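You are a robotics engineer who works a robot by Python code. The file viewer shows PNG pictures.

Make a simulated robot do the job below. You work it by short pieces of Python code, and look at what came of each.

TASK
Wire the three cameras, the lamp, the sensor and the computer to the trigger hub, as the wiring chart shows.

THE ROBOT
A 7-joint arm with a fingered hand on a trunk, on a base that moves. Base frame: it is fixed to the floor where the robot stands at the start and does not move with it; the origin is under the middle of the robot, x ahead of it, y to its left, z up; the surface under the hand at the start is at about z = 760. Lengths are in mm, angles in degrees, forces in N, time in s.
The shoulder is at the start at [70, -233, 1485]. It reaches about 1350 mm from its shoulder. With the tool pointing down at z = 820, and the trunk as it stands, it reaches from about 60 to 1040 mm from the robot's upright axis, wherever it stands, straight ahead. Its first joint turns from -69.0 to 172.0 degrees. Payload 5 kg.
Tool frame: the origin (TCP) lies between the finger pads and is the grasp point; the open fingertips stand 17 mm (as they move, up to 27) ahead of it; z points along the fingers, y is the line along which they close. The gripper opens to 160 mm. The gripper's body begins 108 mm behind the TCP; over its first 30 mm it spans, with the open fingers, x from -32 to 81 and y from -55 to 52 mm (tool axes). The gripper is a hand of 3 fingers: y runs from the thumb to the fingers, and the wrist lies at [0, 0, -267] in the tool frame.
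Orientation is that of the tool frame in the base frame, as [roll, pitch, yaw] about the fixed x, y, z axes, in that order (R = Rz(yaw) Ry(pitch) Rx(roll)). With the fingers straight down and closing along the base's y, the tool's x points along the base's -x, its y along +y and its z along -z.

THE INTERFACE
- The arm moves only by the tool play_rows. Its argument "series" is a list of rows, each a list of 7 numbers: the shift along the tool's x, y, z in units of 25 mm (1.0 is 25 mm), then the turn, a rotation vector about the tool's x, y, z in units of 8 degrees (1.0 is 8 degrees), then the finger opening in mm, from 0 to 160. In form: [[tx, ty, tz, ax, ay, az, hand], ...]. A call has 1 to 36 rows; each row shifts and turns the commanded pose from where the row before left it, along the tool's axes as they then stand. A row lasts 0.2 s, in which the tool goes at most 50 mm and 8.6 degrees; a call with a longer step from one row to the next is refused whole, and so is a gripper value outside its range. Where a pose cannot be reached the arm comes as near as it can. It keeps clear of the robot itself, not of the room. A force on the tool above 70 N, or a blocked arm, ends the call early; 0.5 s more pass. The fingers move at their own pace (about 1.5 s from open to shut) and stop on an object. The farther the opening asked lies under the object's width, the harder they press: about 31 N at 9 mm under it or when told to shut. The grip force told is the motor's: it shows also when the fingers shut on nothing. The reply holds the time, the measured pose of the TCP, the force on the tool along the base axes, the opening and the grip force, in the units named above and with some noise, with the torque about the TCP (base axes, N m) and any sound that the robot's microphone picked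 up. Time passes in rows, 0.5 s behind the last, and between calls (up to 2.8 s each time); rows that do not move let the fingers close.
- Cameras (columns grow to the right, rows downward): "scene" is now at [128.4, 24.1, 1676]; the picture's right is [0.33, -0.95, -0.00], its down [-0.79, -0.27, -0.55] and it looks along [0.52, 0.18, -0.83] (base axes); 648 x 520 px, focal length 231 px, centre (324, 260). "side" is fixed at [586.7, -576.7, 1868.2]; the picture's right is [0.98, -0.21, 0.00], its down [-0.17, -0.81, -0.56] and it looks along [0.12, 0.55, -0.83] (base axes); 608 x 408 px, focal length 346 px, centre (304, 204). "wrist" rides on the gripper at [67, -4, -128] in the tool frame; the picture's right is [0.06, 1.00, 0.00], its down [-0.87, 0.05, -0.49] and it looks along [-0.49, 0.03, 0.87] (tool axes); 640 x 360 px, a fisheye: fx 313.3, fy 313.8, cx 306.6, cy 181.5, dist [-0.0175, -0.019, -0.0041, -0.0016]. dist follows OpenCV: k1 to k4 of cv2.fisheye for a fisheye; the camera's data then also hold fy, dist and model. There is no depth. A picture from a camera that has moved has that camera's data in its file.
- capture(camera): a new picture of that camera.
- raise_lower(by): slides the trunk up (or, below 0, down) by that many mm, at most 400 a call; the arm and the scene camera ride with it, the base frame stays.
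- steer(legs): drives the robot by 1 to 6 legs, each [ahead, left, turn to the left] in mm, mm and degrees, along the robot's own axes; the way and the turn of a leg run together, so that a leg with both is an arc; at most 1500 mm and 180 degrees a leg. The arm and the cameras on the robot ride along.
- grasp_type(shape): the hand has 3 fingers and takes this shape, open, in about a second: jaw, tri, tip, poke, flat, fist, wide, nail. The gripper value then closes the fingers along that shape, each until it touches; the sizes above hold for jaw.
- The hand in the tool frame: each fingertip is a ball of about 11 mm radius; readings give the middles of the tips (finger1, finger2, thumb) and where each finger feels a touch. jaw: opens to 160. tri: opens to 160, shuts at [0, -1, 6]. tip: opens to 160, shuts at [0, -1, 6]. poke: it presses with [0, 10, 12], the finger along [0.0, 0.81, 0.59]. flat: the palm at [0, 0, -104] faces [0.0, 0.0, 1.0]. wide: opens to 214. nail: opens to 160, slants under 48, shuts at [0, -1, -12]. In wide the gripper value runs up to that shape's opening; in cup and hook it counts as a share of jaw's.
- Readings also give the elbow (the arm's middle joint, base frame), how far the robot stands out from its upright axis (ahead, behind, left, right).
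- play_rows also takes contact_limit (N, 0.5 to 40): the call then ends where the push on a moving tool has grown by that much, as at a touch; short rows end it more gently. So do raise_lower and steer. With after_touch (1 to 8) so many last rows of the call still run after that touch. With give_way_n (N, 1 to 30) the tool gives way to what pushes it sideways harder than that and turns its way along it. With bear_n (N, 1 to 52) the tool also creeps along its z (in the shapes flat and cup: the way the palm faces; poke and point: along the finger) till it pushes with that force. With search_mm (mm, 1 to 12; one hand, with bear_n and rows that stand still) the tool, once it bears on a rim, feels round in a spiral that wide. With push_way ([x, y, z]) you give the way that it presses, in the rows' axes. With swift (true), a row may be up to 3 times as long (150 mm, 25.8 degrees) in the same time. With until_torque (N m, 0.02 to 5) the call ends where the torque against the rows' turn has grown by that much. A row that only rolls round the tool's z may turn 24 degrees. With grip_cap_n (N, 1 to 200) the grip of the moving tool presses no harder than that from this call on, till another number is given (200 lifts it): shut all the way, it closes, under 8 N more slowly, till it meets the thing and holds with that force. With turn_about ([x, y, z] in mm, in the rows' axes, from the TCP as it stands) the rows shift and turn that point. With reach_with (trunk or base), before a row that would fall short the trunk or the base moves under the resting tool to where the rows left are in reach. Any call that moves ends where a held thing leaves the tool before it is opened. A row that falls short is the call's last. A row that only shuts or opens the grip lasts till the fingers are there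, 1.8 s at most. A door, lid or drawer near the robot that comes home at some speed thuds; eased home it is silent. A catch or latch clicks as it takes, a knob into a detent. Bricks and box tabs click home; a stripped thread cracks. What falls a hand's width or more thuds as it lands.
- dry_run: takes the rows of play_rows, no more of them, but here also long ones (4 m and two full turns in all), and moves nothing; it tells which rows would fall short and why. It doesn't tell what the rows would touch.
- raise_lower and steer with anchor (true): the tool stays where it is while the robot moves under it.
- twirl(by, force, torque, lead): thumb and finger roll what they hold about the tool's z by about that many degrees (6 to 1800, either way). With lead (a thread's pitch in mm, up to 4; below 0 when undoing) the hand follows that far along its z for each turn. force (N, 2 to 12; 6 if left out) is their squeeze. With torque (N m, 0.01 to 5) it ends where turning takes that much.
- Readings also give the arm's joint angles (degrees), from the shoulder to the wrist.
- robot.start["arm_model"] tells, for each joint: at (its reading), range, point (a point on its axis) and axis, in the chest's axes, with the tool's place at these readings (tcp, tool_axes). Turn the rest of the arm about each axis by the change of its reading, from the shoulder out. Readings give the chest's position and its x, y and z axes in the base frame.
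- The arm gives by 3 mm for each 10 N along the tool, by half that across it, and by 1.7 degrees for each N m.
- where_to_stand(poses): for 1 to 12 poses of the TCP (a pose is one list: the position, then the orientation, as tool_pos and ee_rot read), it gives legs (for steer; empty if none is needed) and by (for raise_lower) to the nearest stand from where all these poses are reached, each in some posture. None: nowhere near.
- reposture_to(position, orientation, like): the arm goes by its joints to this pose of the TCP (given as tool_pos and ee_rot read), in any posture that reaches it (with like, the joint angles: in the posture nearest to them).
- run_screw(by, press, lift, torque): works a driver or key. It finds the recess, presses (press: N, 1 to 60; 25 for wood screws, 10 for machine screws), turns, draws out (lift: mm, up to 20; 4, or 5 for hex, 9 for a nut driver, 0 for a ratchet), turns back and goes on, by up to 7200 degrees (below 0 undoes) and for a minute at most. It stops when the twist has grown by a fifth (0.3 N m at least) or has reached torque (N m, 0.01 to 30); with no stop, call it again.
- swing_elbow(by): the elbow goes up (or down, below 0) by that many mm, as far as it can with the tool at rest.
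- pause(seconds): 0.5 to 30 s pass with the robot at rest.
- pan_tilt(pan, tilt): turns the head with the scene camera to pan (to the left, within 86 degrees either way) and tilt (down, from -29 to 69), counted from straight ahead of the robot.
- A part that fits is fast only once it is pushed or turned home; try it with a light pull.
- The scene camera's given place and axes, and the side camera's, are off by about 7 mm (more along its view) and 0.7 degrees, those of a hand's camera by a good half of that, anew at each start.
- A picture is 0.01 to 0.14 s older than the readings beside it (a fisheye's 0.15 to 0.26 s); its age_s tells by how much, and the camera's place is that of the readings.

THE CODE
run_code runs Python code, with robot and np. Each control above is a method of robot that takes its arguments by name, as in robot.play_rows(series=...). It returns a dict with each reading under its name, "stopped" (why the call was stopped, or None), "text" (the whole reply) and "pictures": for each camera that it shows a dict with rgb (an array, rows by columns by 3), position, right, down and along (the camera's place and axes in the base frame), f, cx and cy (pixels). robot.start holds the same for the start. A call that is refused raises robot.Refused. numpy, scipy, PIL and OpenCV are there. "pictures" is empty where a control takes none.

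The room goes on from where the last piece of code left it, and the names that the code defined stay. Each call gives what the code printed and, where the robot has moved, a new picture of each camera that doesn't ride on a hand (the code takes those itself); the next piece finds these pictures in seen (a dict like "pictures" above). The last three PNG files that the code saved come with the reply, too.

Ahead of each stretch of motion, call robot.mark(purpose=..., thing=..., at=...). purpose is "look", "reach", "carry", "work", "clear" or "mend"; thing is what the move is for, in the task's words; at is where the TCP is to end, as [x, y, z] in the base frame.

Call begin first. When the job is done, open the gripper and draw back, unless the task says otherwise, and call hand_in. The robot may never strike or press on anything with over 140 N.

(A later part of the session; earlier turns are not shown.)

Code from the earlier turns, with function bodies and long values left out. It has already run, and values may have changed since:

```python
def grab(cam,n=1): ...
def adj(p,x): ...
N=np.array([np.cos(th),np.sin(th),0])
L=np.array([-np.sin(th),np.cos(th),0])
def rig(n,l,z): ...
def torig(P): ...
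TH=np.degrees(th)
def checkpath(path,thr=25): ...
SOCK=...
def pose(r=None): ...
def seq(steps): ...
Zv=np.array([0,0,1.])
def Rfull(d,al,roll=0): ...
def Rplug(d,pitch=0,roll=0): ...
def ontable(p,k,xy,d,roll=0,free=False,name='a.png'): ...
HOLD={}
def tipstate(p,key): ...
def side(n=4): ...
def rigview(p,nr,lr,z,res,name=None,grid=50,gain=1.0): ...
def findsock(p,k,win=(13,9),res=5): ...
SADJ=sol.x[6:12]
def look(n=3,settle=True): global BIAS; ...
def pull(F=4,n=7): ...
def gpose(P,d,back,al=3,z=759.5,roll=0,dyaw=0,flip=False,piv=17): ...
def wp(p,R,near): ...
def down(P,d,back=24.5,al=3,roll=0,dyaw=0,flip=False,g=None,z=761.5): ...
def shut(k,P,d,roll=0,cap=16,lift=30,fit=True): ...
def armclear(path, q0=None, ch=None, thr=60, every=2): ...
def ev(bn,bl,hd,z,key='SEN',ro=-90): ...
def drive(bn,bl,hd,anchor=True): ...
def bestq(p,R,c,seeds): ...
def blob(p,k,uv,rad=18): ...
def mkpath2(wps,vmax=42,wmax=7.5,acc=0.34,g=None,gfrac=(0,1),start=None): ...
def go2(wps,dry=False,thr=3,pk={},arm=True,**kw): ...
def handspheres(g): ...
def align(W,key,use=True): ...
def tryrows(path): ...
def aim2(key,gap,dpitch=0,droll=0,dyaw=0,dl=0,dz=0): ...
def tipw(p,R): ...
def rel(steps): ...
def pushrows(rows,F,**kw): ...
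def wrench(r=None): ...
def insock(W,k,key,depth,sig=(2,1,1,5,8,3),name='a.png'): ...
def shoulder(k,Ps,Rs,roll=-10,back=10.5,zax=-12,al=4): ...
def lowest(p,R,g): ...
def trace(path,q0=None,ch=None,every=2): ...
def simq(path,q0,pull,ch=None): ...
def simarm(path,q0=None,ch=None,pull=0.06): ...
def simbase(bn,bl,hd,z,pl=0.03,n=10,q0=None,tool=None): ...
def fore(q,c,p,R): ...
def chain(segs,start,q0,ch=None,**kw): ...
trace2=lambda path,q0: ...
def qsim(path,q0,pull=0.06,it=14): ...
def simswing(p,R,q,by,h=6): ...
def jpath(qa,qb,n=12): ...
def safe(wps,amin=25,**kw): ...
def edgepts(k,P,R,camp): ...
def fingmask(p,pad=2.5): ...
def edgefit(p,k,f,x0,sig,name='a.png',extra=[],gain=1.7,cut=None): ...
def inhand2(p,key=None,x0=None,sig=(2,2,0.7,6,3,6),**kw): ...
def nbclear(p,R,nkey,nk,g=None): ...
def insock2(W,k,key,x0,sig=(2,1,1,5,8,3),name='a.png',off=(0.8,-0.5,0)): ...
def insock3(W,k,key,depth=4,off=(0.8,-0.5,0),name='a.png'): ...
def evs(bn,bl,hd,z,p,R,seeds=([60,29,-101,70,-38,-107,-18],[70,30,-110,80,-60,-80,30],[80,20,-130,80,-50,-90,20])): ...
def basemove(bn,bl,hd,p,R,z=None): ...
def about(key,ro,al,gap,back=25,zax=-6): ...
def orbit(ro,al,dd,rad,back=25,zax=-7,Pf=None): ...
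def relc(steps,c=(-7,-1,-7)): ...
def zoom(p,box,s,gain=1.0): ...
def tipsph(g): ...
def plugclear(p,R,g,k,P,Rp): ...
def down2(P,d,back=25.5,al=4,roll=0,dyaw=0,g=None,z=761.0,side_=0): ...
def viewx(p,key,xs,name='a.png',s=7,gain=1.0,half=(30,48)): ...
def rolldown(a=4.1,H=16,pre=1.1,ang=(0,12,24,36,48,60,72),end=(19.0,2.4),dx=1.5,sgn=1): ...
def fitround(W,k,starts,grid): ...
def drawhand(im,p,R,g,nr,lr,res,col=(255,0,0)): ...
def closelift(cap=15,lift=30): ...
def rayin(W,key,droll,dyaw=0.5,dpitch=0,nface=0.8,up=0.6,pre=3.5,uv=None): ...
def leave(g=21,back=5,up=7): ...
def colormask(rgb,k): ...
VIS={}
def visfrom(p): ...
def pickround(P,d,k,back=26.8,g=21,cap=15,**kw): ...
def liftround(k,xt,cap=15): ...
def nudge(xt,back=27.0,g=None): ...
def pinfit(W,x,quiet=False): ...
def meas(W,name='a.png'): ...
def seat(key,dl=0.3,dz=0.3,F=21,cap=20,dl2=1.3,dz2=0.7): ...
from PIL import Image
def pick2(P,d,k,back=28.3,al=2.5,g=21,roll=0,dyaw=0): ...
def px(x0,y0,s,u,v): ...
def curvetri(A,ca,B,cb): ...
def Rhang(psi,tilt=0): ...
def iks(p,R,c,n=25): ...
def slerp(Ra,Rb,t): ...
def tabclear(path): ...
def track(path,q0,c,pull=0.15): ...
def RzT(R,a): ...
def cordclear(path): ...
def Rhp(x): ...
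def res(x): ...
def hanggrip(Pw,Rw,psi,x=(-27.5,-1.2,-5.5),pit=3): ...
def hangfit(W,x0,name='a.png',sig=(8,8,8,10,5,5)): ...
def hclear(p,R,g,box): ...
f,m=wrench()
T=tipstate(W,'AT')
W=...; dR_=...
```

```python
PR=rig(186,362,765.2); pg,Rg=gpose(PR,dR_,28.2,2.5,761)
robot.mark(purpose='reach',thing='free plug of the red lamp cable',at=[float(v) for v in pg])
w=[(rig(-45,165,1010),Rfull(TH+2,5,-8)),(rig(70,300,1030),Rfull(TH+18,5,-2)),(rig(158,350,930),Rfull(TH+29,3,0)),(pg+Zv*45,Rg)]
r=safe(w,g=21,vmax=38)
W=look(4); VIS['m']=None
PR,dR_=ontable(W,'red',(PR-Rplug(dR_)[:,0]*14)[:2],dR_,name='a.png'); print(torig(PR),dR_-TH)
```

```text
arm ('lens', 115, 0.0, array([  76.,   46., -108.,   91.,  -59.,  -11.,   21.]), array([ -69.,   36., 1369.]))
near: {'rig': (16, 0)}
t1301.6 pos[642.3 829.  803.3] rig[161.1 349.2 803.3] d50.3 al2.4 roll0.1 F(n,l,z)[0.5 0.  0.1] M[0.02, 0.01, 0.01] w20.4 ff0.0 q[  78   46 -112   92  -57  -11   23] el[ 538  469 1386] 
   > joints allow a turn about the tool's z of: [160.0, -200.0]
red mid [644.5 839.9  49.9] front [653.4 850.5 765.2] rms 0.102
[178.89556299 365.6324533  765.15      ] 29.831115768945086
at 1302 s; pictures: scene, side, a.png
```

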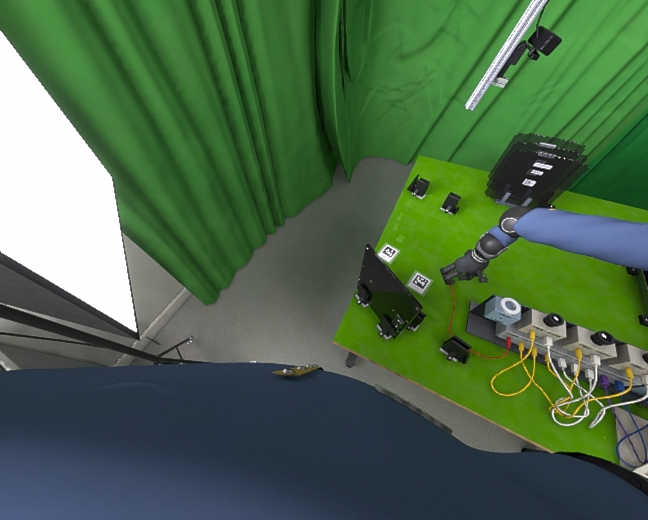

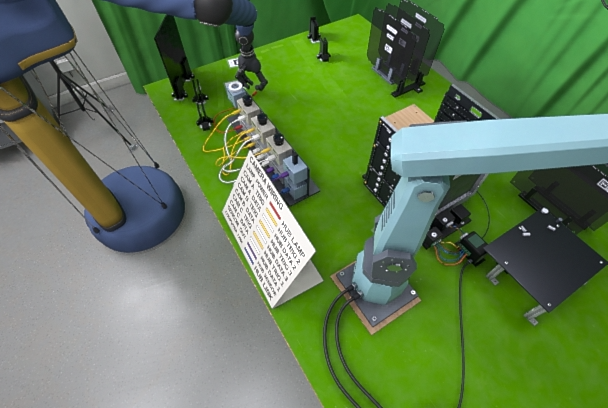

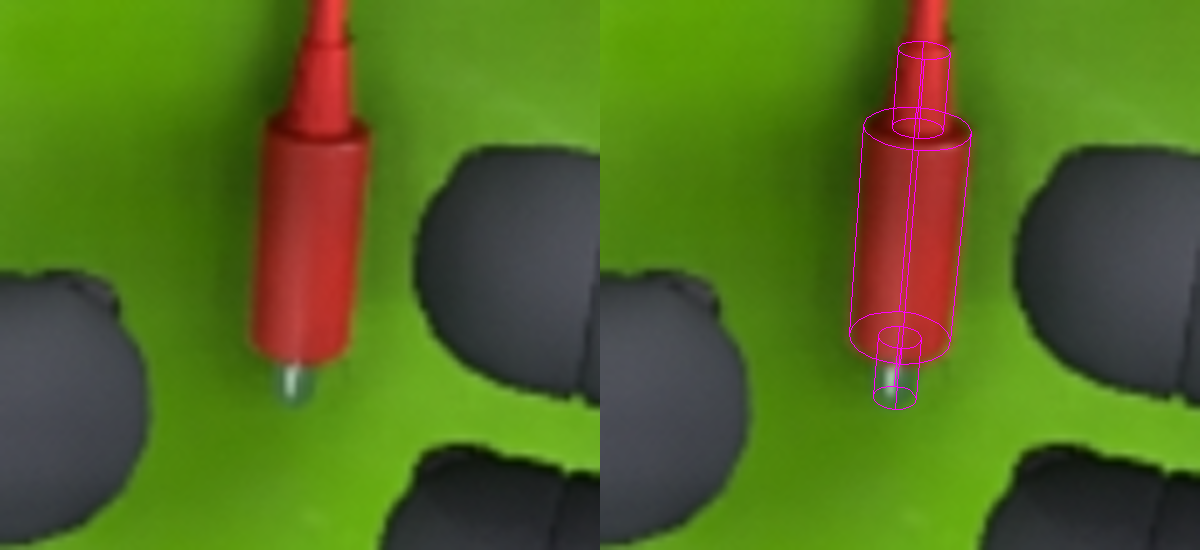

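```python
xt=pick2(PR,dR_,'red',back=28.8,al=2.5,g=21)
if abs(xt[1]+1)<3.5 and -32<xt[0]<-25:
    if abs(xt[0]+28.8)>1.3: nudge(xt,28.8)
    HOLD.update(k='red',x=np.array([-28,-1,-3.3,0,3.2,0]))
    robot.mark(purpose='carry',thing='red lamp plug to the lamp POWER socket',at=[float(v) for v in aim2('LAMP',0,droll=-6)[0]])
    r=closelift(cap=16,lift=30)
    W=look(4); meas(W); print(HOLD['x'].round(1))
```

```text
t1303.0 pos[632.  829.7 776.3] rig[151.7 353.4 776.3] d49.8 al2.5 roll0.3 F(n,l,z)[-0.1  0.5  0.3] M[0.02, 0.01, 0.0] w20.4 ff0.0 q[  77   45 -113   92  -55  -11   23] el[ 535  474 1369] 
   > joints allow a turn about the tool's z of: [160.0, -200.0]
t1304.5 pos[636.  828.  761.6] rig[154.9 350.4 761.6] d49.7 al2.4 roll-0.1 F(n,l,z)[-0.4 -0.9  1.3] M[-0.02, 0.0, -0.03] w20.7 ff0.0 q[  76   45 -113   90  -54  -12   22] el[ 532  478 1361] STOP:stopped in row 3: the force on the tool changed by as much as was asked; the commanded pose now lies on the row's line, as far along as the tool got
   > touch: [[20.4, 14.9, -2.1], -, [5.4, -17.4, -0.2]]
   > joints allow a turn about the tool's z of: [160.0, -200.0]
   > stopped in row 3: the force on the tool changed by as much as was asked; the commanded pose now lies on the row's line, as far along as the tool got
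red mid [646.1 841.1  49.5] front [655.1 851.6 765.2] rms 0.096
in tool [-28.7   0.2  -5. ] -0.2 759.0 [[20.4, 14.9, -2.1], None, [5.4, -17.4, -0.2]]
t1305.8 pos[635.2 830.5 758.1] rig[155.  353.1 758.1] d49.7 al2.4 roll-0.1 F(n,l,z)[-0.6  0.2  4.7] M[-0.04, 0.06, -0.04] w4.5 ff3.6 q[  76   45 -113   90  -54  -12   22] el[ 535  480 1362] 
   > touch: [[15.3, 4.5, -3.0], [-15.6, 4.8, -8.3], [0.9, -10.2, -7.8]]
   > joints allow a turn about the tool's z of: [160.0, -200.0]
t1307.2 pos[636.3 830.4 786.3] rig[156.  352.6 786.3] d49.6 al2.4 roll-0.2 F(n,l,z)[-0.4 -0.4  0.4] M[-0.02, -0.02, -0.01] w1.4 ff11.0 q[  77   46 -112   92  -56  -12   23] el[ 534  467 1376] 
   > touch: [[9.7, 1.1, -7.8], [-17.1, 4.3, -5.6], [-3.1, -6.0, -7.3]]
   > joints allow a turn about the tool's z of: [160.0, -200.0]
[[15.3, 7.5, -11.9], [-15.1, 12.1, -10.9], [-0.1, -15.1, -14.5]]
in hand [-28.4  -0.4  -3.3   2.6   3.   -0. ] rms 0.097
pin fit [-28.2  -0.6  -3.3   2.1   3.5   0. ] width px 10.3
10.7 1.4 [[9.4, 1.6, -8.1], [-17.3, 4.8, -6.6], [-2.2, -6.4, -7.7]]
[-28.2  -0.6  -3.3   2.1   3.5   0. ]
at 1308 s; pictures: scene, side, c.png, a.png
```

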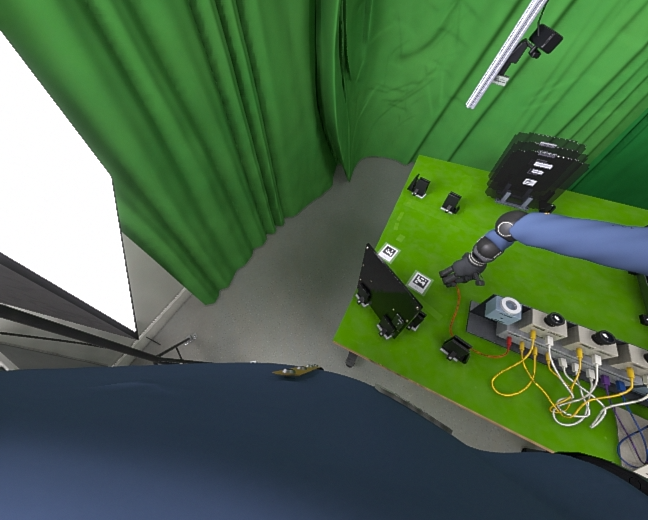

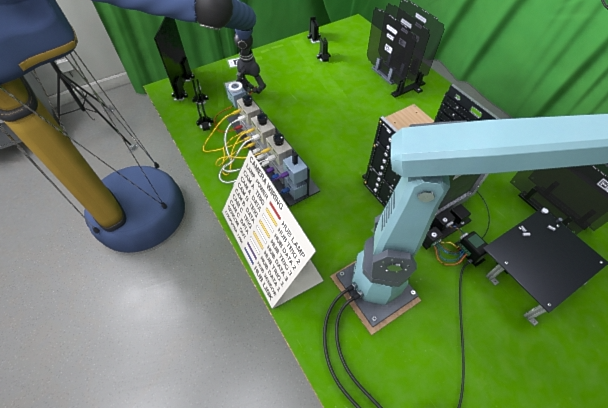

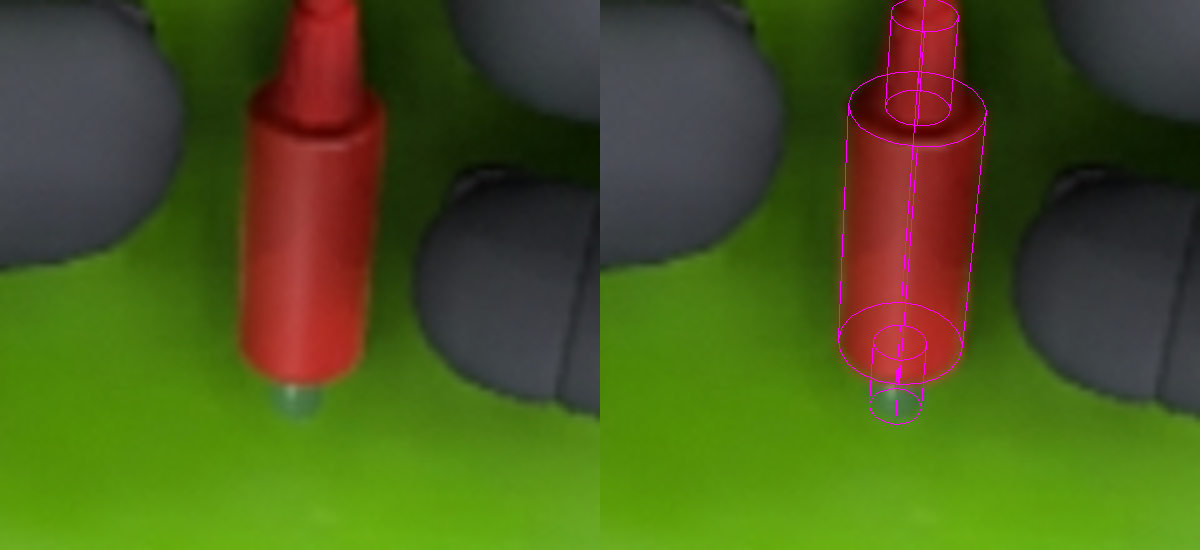

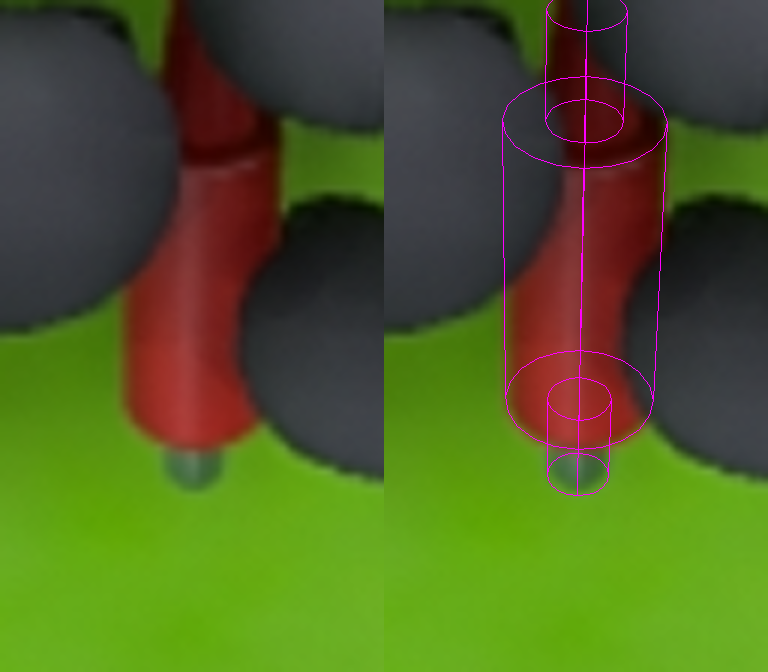

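```python
pa,Ra=aim2('LAMP',26,droll=-7,dz=12,dl=2)
w=[(rig(135,352,900),Rfull(TH+26,4,0)),(rig(40,335,1005),Rfull(TH+18,6,0)),(rig(-70,258,1000),Rfull(TH+6,6,-3)),(pa,Ra)]
path=mkpath2(w,vmax=28,acc=0.2); t=tryrows(path); c_=checkpath(path,60); print(len(path),c_,t)
if t.startswith('every'):
    r=safe(w,vmax=28,acc=0.2,thr=10)
    W=look(4); viewx(W,'LAMP',[HOLD['x']],half=(36,60),s=7,gain=1.5); print(findsock(W,'LAMP',win=(9,9))); T=tipstate(W,'LAMP')
    Image.fromarray(np.clip(W['rgb']*1.2,0,255).astype('uint8')).resize((1280,720)).save('b.png')
```

```text
22 {'rig': (35, 21), 'lens': (44, 13), 'clamp1': (33, 21)} every row is in reach
arm ('lens', 106, 0.0, array([  80.,   68., -110.,  126.,  -73.,  -26.,   67.]), array([-209., -110., 1425.]))
t1312.5 pos[475.2 632.9 913. ] rig[-63.  222.2 913. ] d17.9 al3.7 roll-6.7 F(n,l,z)[0.2 0.3 0.2] M[0.03, 0.01, 0.01] w0.0 ff11.5 q[  85   68 -115  127  -72  -26   67] el[ 452  279 1443] 
   > touch: [[10.6, 0.8, -7.0], [-18.6, 5.3, -5.3], [-2.9, -6.4, -6.3]]
   > joints allow a turn about the tool's z of: [100.0, -240.0]
(array([301.48266741, 257.25122559]), (-0.93, -1.39), (6.4, 6.2))
tip n -26.2 dl -0.4 dz 11.8  yaw/pitch/roll [-0.2  0.  -6.8]
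at 1313 s; pictures: scene, side, a.png, b.png
```

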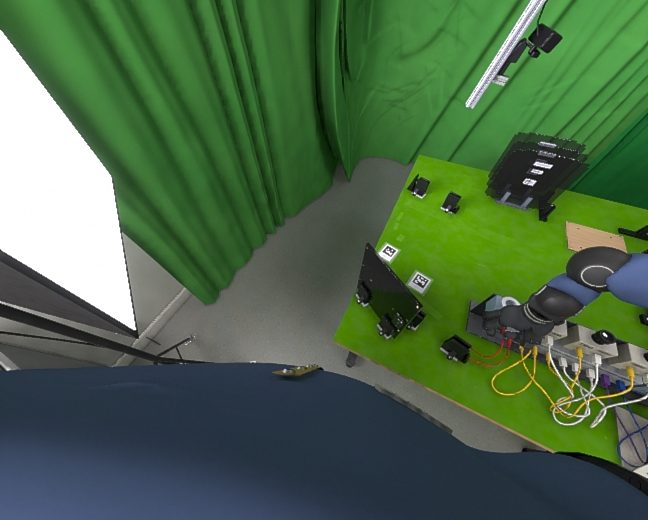

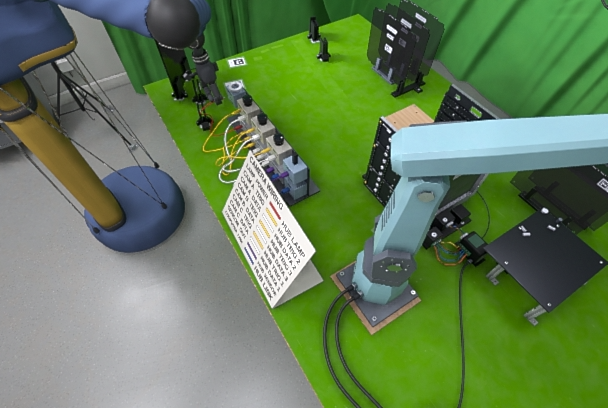

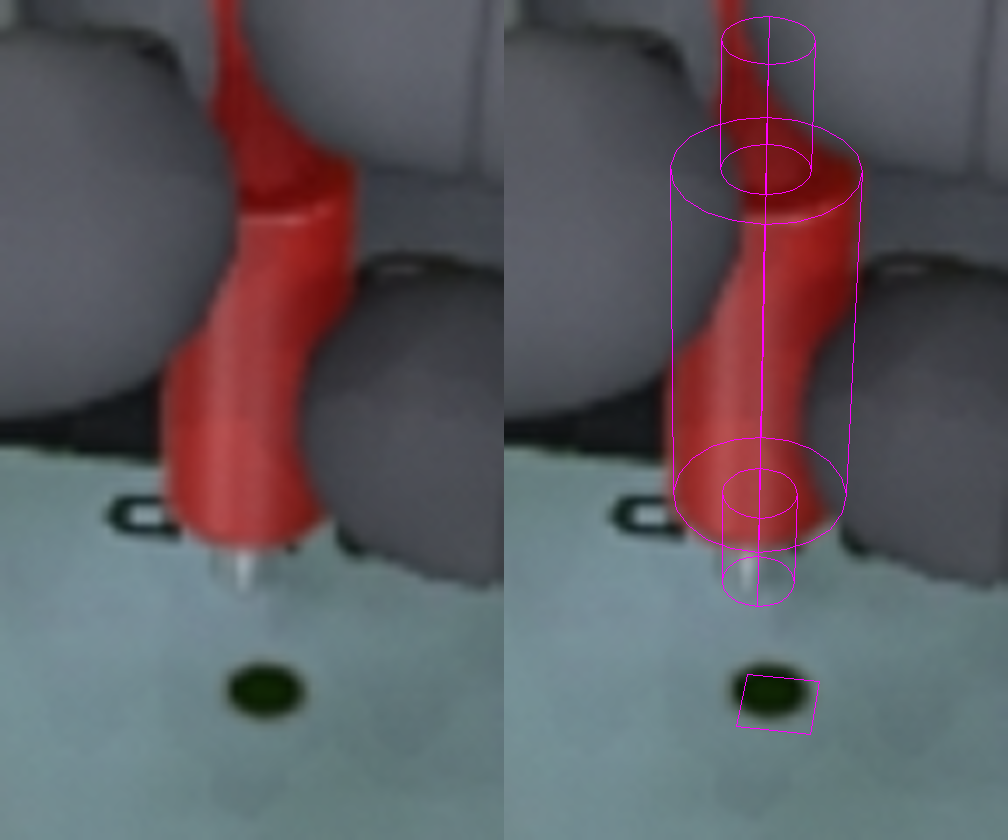

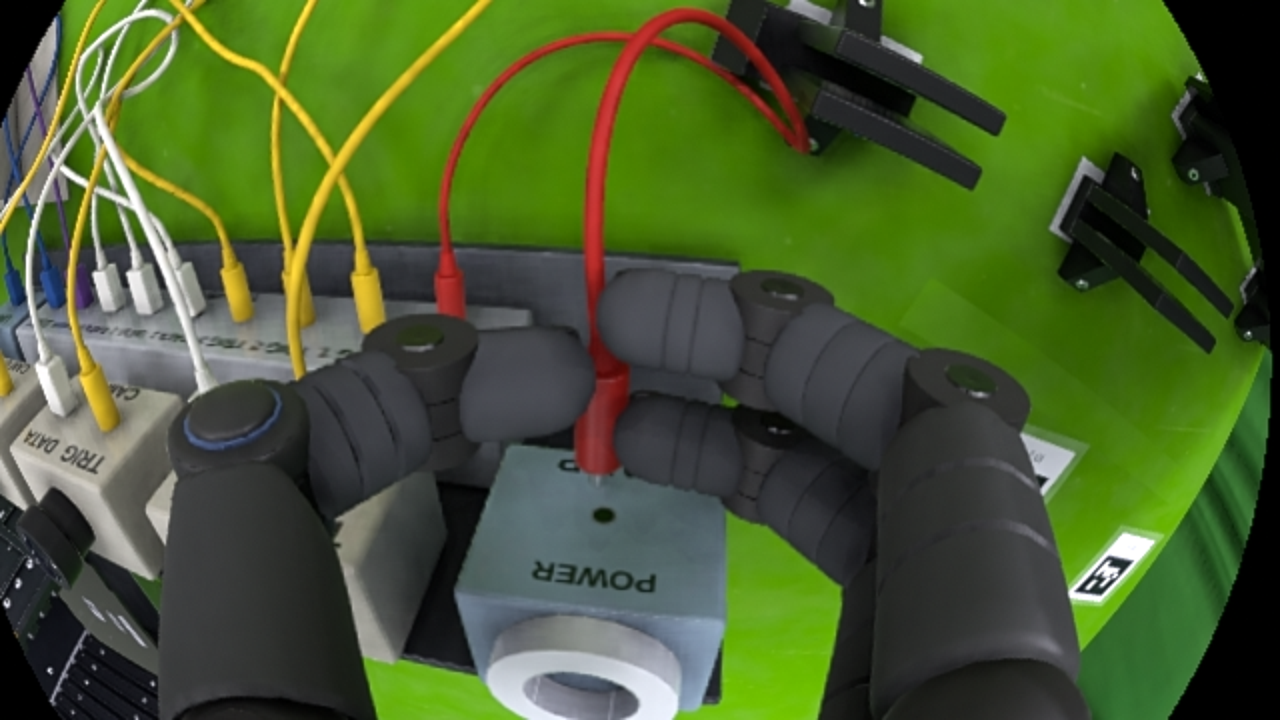

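```python
HOLD['x']=np.array([-27.9,-1.1,-3.1,1.4,4.3,0])
pa,Ra=aim2('LAMP',8,droll=-7,dz=1.2,dyaw=0.8,dl=0)
r=go2([(pa,Ra)],vmax=12,thr=-5)
W=look(5); T=tipstate(W,'LAMP'); print(findsock(W,'LAMP',win=(7,6))); viewx(W,'LAMP',[HOLD['x']],half=(32,56),s=7,gain=1.8)
```

```text
near: {'rig': (18, 3)}
t1314.3 pos[493.3 637.4 900. ] rig[-44.5 220.3 900. ] d19.5 al4.4 roll-7.5 F(n,l,z)[-0.3  0.2 -0.3] M[-0.01, 0.0, -0.01] w0.0 ff10.8 q[  84   67 -115  125  -71  -26   65] el[ 458  287 1438] 
   > touch: [[10.2, 1.0, -6.5], [-17.0, 4.6, -4.6], [-3.8, -5.7, -5.2]]
   > joints allow a turn about the tool's z of: [110.0, -230.0]
tip n -7.3 dl -0.8 dz 2.4  yaw/pitch/roll [ 0.7 -0.1 -7.5]
(array([298.89295629, 248.28304471]), (-0.72, 0.97), (6.4, 6.2))
at 1315 s; pictures: scene, side, a.png
```

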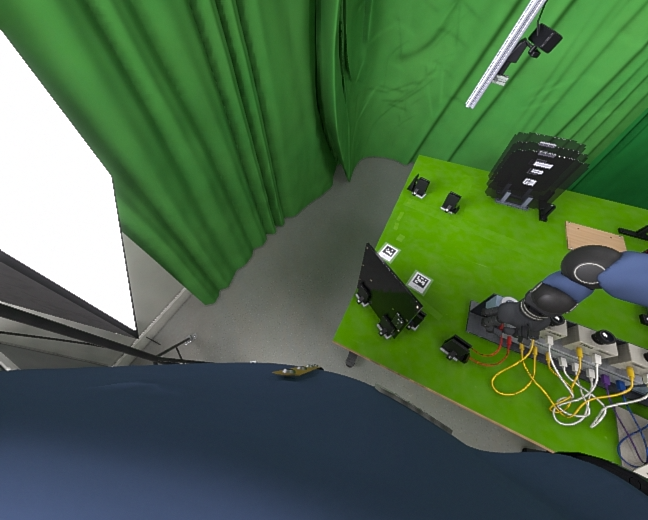

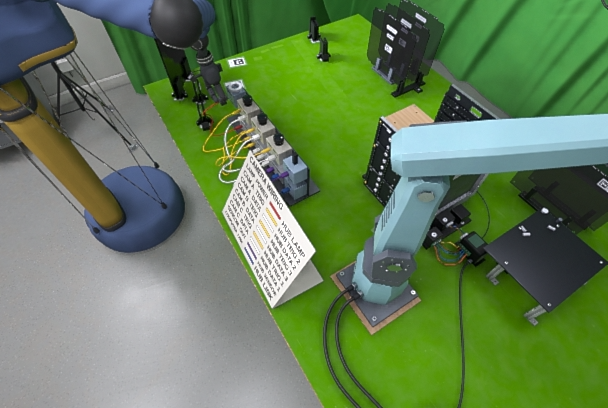

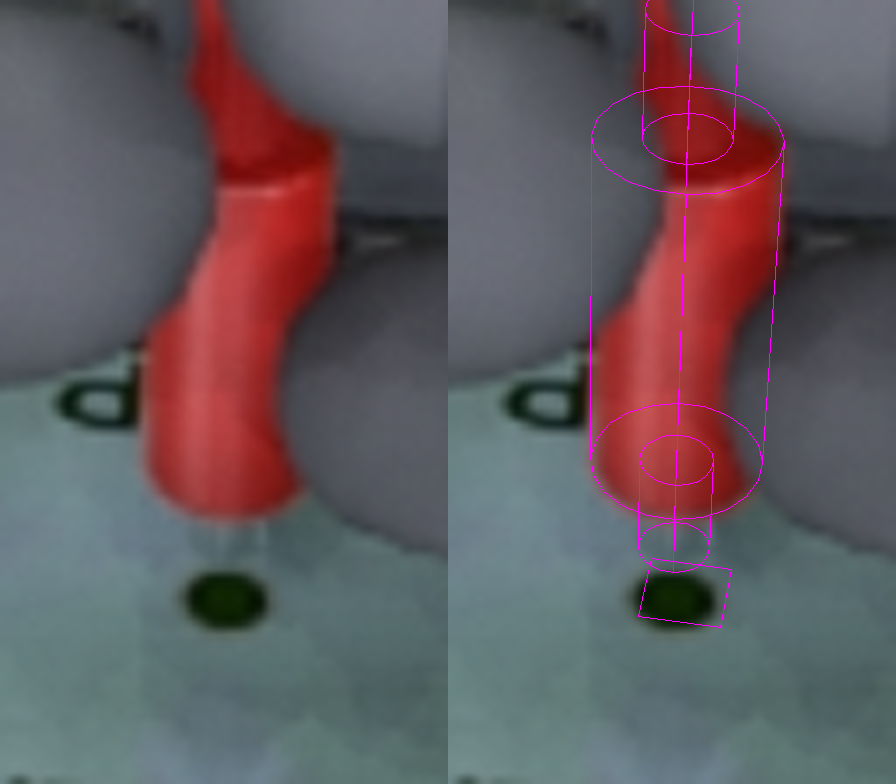

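```python
robot.mark(purpose='work',thing='red lamp plug into the lamp POWER socket',at=[float(v) for v in aim2('LAMP',-10,droll=-7)[0]])
r=rayin(W,'LAMP',-7.3,dyaw=0.8,nface=1.0,up=0.5,uv=findsock(W,'LAMP',win=(7,6))[0]); wrench()
W=look(4,settle=False); T=tipstate(W,'LAMP'); viewx(W,'LAMP',[HOLD['x']],half=(32,56),s=7,gain=1.8)
```

```text
socket [ 1.   -0.83  0.52]
t1315.6 pos[500.6 639.7 903.6] rig[-36.9 219.9 903.6] d19.4 al4.2 roll-6.8 F(n,l,z)[-0.6  0.1 -0.8] M[0.01, 0.0, 0.0] w0.0 ff11.3 q[  84   67 -114  124  -70  -26   64] el[ 457  285 1435] 
   > touch: [[9.8, 1.0, -7.0], [-18.9, 4.9, -5.2], [-2.7, -5.6, -5.6]]
   > joints allow a turn about the tool's z of: [110.0, -230.0]
t1316.6 pos[501.4 640.7 900.5] rig[-35.8 220.5 900.5] d19.4 al4.2 roll-6.8 F(n,l,z)[-0.3  1.2 -0.3] M[0.0, 0.0, 0.0] w0.0 ff14.1 q[  84   67 -114  124  -70  -26   64] el[ 461  291 1435] STOP:stopped in row 2: the force on the tool changed by as much as was asked; the commanded pose now lies on the row's line, as far along as the tool got
   > touch: [[8.9, 0.8, -6.5], [-19.4, 4.5, -3.8], [-2.8, -6.7, -4.3]]
   > joints allow a turn about the tool's z of: [110.0, -230.0]
   > stopped in row 2: the force on the tool changed by as much as was asked; the commanded pose now lies on the row's line, as far along as the tool got
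F nlz [-0.3  1.2 -0.3] M nlz [0. 0. 0.]
tip n -0.3 dl 0.0 dz 0.6  yaw/pitch/roll [ 0.8  0.3 -6.9]
at 1317 s; pictures: scene, side, a.png
```

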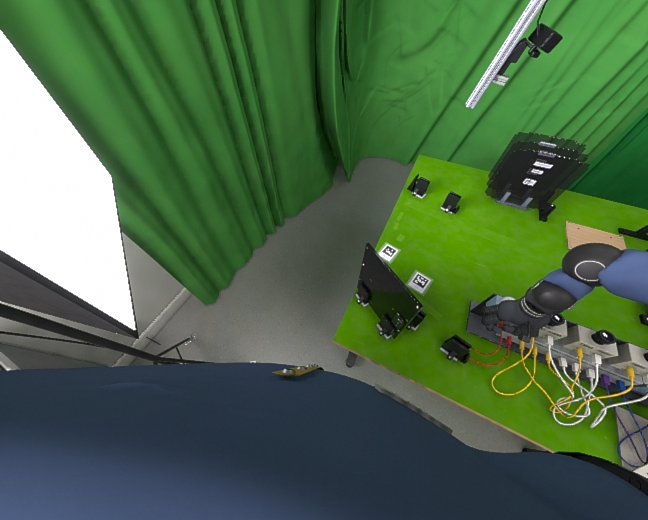

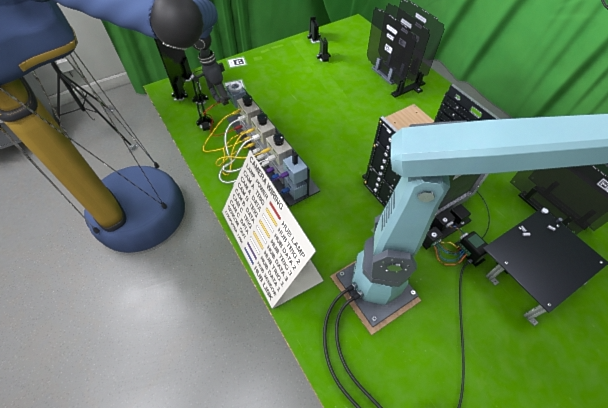

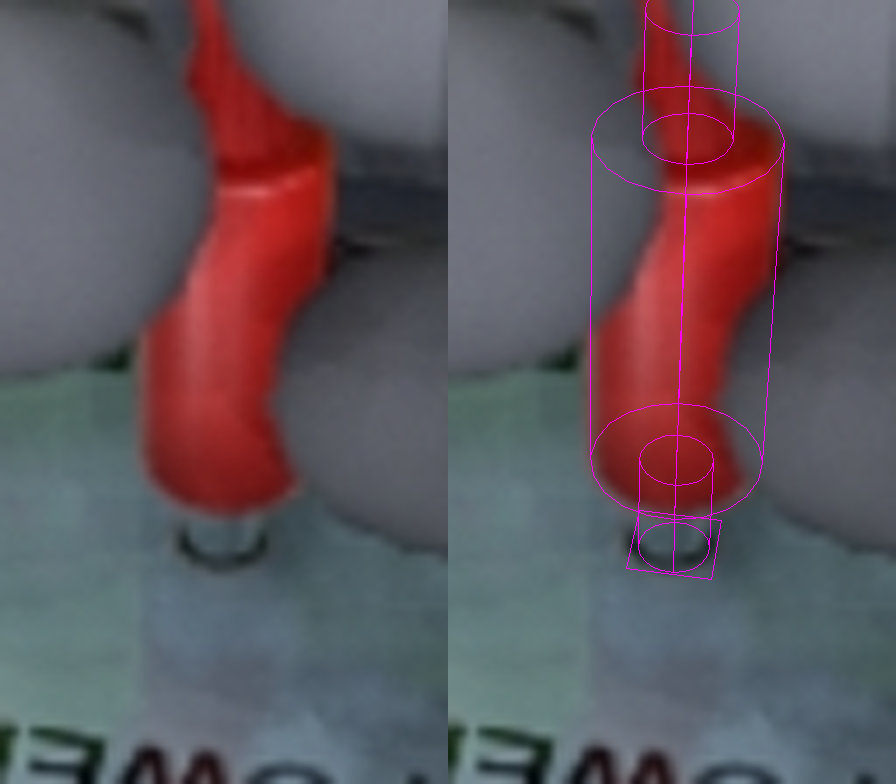

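```python
r=pushrows(seq([(Zv*0.2,1,None),(0*Zv,6,None)]),7); f,m=wrench()
W=look(3,settle=False); T=tipstate(W,'LAMP'); viewx(W,'LAMP',[HOLD['x']],half=(32,56),s=6,gain=1.8,name='c.png')
if T[0]>1.0:
    r=pushrows(seq([(L*0.8+Zv*0.3,3,None),(0*Zv,9,None)]),19,grip_cap_n=21); wrench()
    W=look(3,settle=False); T=tipstate(W,'LAMP'); viewx(W,'LAMP',[HOLD['x']],half=(32,56),s=6,gain=1.8)
```

```text
t1318.2 pos[503.4 642.6 902.6] rig[-33.3 221.6 902.6] d19.4 al4.1 roll-6.9 F(n,l,z)[-4.4 -0.5 -0.3] M[0.04, 0.02, -0.08] w0.0 ff16.6 q[  84   67 -114  123  -70  -25   63] el[ 457  287 1434] 
   > mean force: [-4.03, -1.49, -1.0]
   > touch: [[9.9, 1.4, -5.9], [-19.0, 5.7, -2.7], [-2.8, -7.1, -4.4]]
   > joints allow a turn about the tool's z of: [110.0, -230.0]
F nlz [-4.3 -0.  -1. ] M nlz [ 0.04  0.01 -0.08]
tip n 2.6 dl 0.5 dz 1.8  yaw/pitch/roll [ 0.8  0.3 -6.9]
t1320.8 pos[508.3 644.4 899.6] rig[-28.  221.7 899.6] d19.6 al4.2 roll-6.9 F(n,l,z)[-19.   -0.3   0.8] M[0.0, -0.07, -0.03] w0.0 ff21.0 q[  83   66 -114  122  -70  -25   63] el[ 463  296 1436] 
   > mean force: [-15.15, -6.28, 0.69]
   > touch: [[9.8, 0.3, -5.6], [-19.2, 4.3, -3.1], [-3.3, -7.2, -3.6]]
   > joints allow a turn about the tool's z of: [110.0, -230.0]
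   > heard: snap
F nlz [-16.4  -0.7   0.7] M nlz [-0.02 -0.07 -0.03]
tip n 9.2 dl 0.3 dz 0.8  yaw/pitch/roll [ 0.8  0.2 -7.1]
at 1321 s; pictures: scene, side, c.png, a.png
```

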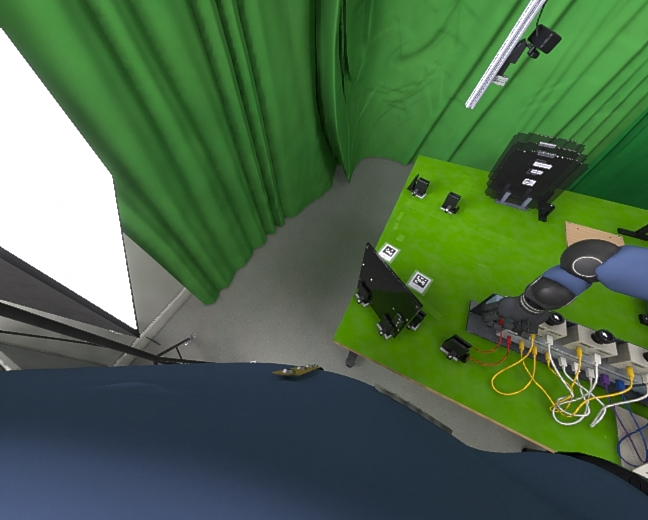

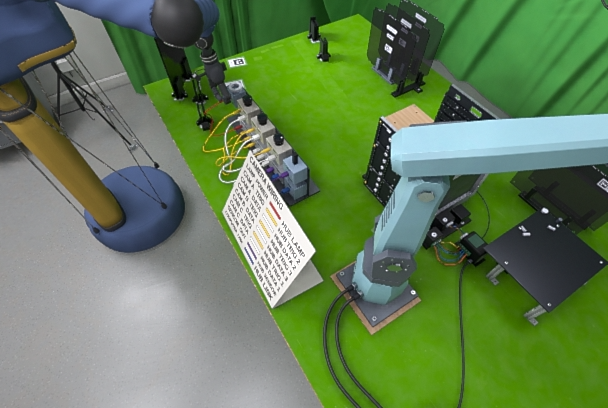

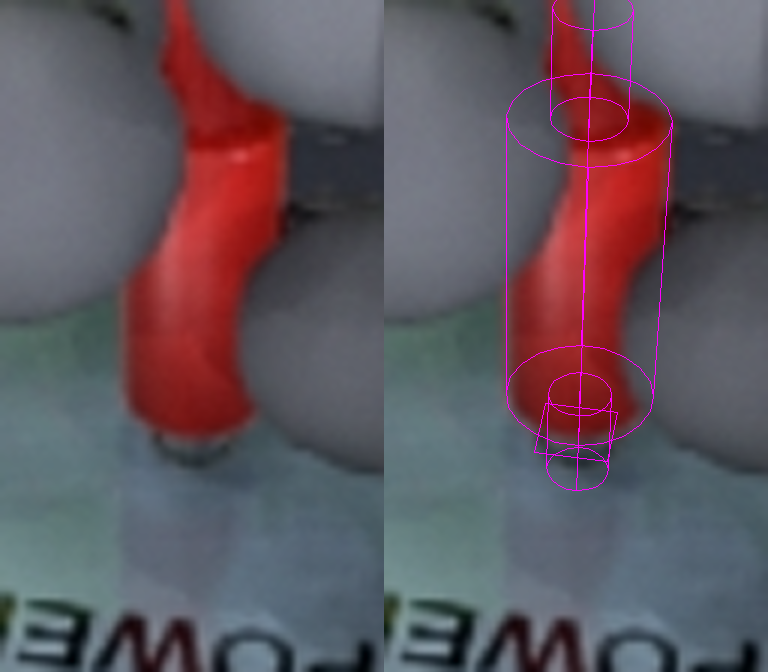

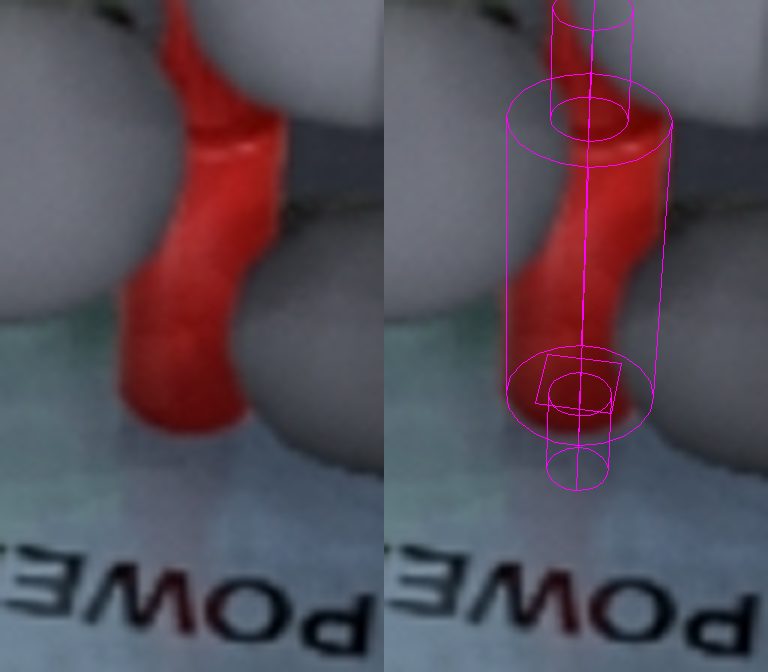

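```python
import inspect
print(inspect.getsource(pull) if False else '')
p,R=pose() if True else None
print(p, torig(p))
robot.mark(purpose='work',thing='red plug in the lamp POWER socket (light pull check)',at=[float(x) for x in p])
r=pull(3.4,9); f,m=wrench(); print('f',f,'m',m)
W=look(3,settle=False); T=tipstate(W,'LAMP'); print(T)
```

```text
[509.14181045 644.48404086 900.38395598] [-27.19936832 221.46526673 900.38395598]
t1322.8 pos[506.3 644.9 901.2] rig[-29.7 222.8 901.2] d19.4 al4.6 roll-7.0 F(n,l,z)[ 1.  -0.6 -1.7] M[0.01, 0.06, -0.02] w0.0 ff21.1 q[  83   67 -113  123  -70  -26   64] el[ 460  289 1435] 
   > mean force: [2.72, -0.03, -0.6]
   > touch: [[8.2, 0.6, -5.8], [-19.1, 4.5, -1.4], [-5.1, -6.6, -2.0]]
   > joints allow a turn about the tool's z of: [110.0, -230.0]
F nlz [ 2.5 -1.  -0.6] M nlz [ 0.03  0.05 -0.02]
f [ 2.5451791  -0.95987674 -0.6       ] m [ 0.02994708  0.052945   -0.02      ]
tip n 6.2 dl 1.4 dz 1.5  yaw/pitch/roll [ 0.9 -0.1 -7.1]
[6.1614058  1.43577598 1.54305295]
at 1323 s; pictures: scene, side
```

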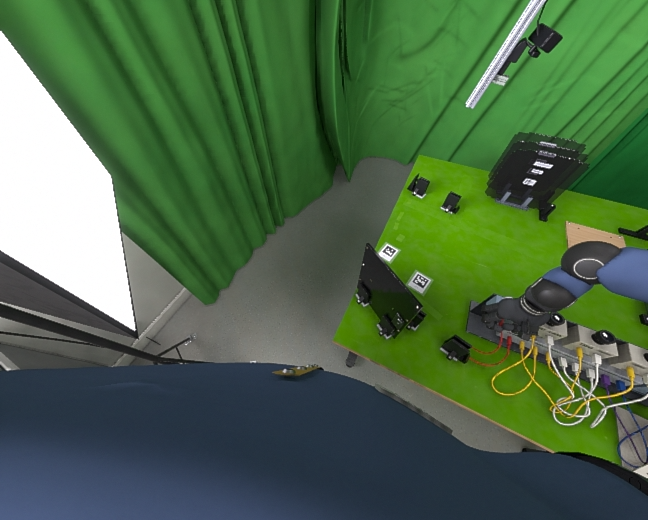

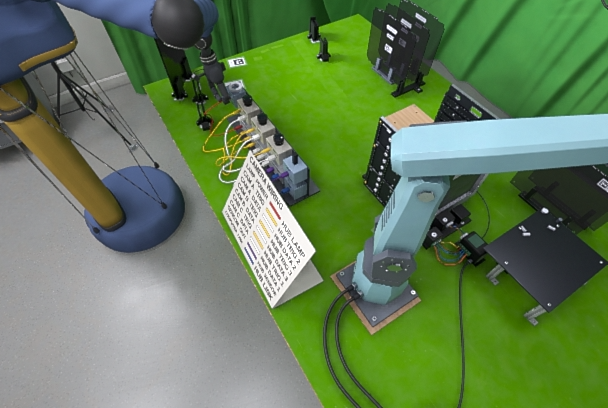

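```python
p,R=pose()
robot.mark(purpose='clear',thing='red plug in the lamp POWER socket',at=[float(x) for x in (p+np.array([0,0,20])-6*N)])
leave(g=19,back=6,up=20)
w=[(rig(-70,225,1000),Rfull(TH,8,-3)),(rig(-120,120,1100),Rfull(TH,20,0))]
try:
    print(tryrows(mkpath2(w)))
except Exception as e:
    print('err',e)
import inspect
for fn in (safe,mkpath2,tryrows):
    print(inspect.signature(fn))
W=look()
```

```text
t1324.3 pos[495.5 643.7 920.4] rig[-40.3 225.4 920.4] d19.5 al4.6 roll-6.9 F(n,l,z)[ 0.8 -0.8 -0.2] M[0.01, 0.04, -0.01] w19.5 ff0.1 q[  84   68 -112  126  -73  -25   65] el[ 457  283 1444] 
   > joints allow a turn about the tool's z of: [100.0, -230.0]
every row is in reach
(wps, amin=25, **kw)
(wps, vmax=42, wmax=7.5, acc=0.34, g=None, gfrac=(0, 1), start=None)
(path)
at 1325 s; pictures: scene, side
```

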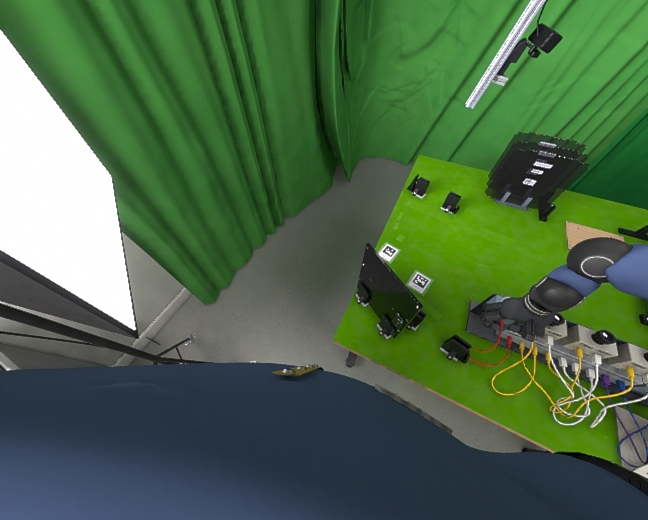

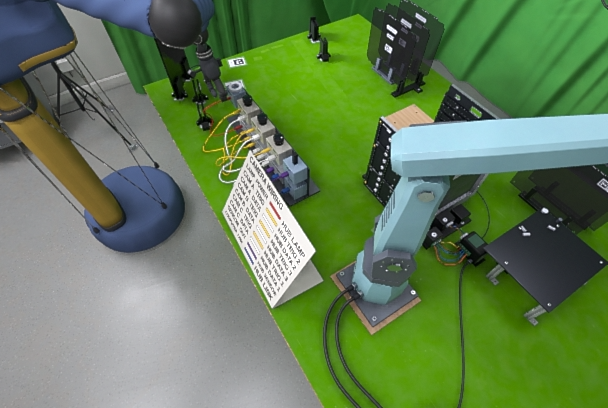

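```python
print(type(W), W.keys() if hasattr(W,'keys') else None)
Image.fromarray(np.asarray(W['rgb']).astype(np.uint8)).resize((1280,720),Image.LANCZOS).save('w_now.png')
import inspect
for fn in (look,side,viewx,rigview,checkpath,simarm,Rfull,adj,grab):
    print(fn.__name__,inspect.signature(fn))
print({k:np.round(v,1) for k,v in SOCK.items()})
```

```text
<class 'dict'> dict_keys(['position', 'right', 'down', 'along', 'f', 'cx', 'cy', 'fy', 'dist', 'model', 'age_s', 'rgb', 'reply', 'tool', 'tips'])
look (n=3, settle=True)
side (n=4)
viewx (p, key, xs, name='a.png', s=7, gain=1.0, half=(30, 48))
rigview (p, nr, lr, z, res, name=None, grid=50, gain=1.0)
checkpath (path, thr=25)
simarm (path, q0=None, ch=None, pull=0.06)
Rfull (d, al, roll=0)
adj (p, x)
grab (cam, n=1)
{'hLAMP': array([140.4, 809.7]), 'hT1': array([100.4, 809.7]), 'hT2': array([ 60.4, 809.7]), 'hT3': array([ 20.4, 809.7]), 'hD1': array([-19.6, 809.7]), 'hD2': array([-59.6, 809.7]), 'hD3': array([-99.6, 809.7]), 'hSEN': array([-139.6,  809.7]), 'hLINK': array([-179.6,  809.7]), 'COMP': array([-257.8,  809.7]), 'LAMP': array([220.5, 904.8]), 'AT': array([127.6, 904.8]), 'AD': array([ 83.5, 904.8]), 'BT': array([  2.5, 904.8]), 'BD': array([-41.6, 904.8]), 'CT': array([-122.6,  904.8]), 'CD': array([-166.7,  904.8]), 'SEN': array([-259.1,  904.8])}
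at 1325 s; pictures: w_now.png
```

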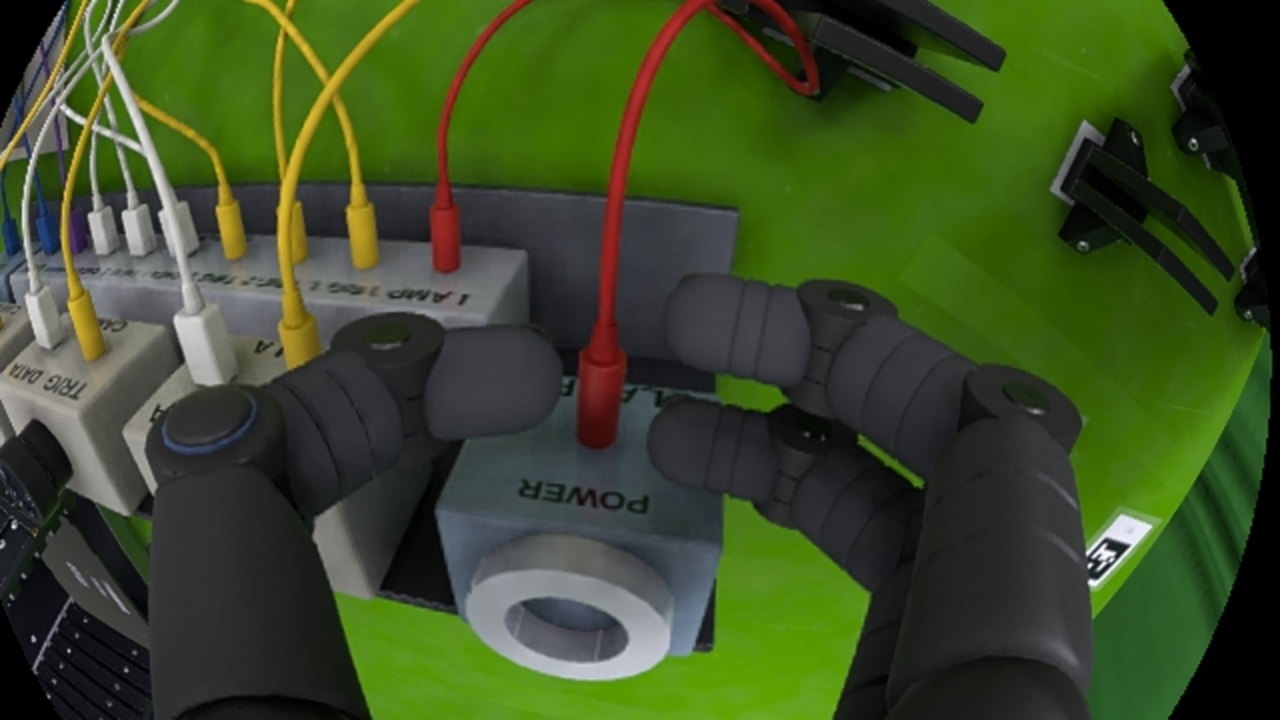

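```python
for end,al in (((-100,60,1080),15),((-120,40,1090),20),((-130,20,1090),20),((-120,120,1100),20)):
    w=[(rig(-60,215,1000),Rfull(TH,8,-3)),(rig(*end),Rfull(TH,al,0))]
    P=mkpath2(w,g=120,gfrac=(0.35,1))
    print(end,al,len(P),tryrows(P))
    try:
        print(checkpath(P))
    except Exception as e: print('cp',e)
    try:
        s=simarm(P); print(np.round(np.array(s)[-1] if not isinstance(s,tuple) else np.array(s[0])[-1],0))
    except Exception as e: print('sim',e)
```

```text
(-100, 60, 1080) 15 9 every row is in reach
{'rig': (19, 0)}
sim too many indices for array: array is 0-dimensional, but 1 were indexed
(-120, 40, 1090) 20 10 every row is in reach
{'rig': (19, 0)}
sim too many indices for array: array is 0-dimensional, but 1 were indexed
(-130, 20, 1090) 20 10 every row is in reach
{'rig': (19, 0)}
sim too many indices for array: array is 0-dimensional, but 1 were indexed
(-120, 120, 1100) 20 8 every row is in reach
{'rig': (19, 0)}
sim too many indices for array: array is 0-dimensional, but 1 were indexed
at 1325 s; pictures: scene, side
```

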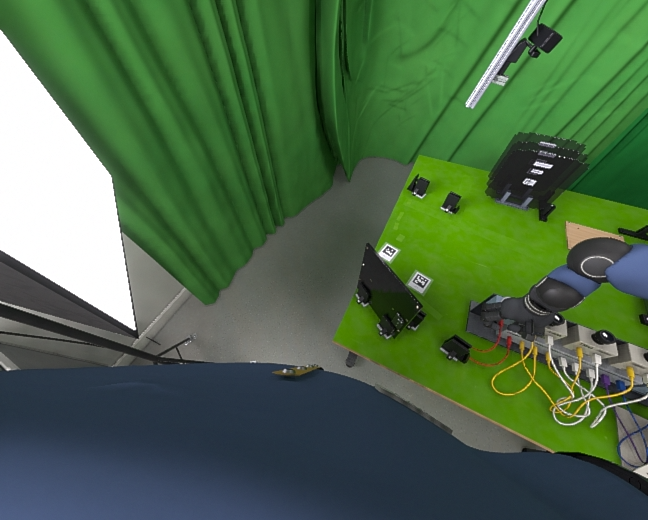

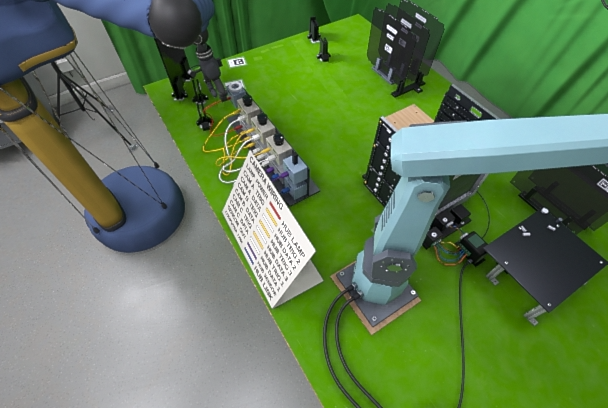

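```python
end=rig(-130,10,1075)
w=[(rig(-58,218,1000),Rfull(TH,8,-3)),(end,Rfull(TH,20,0))]
robot.mark(purpose='clear',thing='wired trigger hub (draw back, hand open)',at=[float(x) for x in end])
r=safe(w,amin=15,g=140,gfrac=(0.35,1))
W=look(4)
Image.fromarray(np.asarray(W['rgb']).astype(np.uint8)).resize((1600,900),Image.LANCZOS).save('w_end.png')
```

```text
arm ('lens', 192, 0.0, array([ 86., 113., -97., 135., -63., -16.,  26.]), array([-620., -195., 1484.]))
near: {'rig': (19, 0)}
t1327.4 pos[ 484.4  410.9 1075.1] rig[-130.5   10.5 1075.1] d20.1 al19.9 roll0.3 F(n,l,z)[0.1 0.5 0.6] M[0.02, 0.0, 0.06] w126.6 ff0.1 q[  96  114 -104  135  -68  -16   25] el[  82   52 1450] 
   > joints allow a turn about the tool's z of: [140.0, -190.0]
at 1328 s; pictures: scene, side, w_end.png
```

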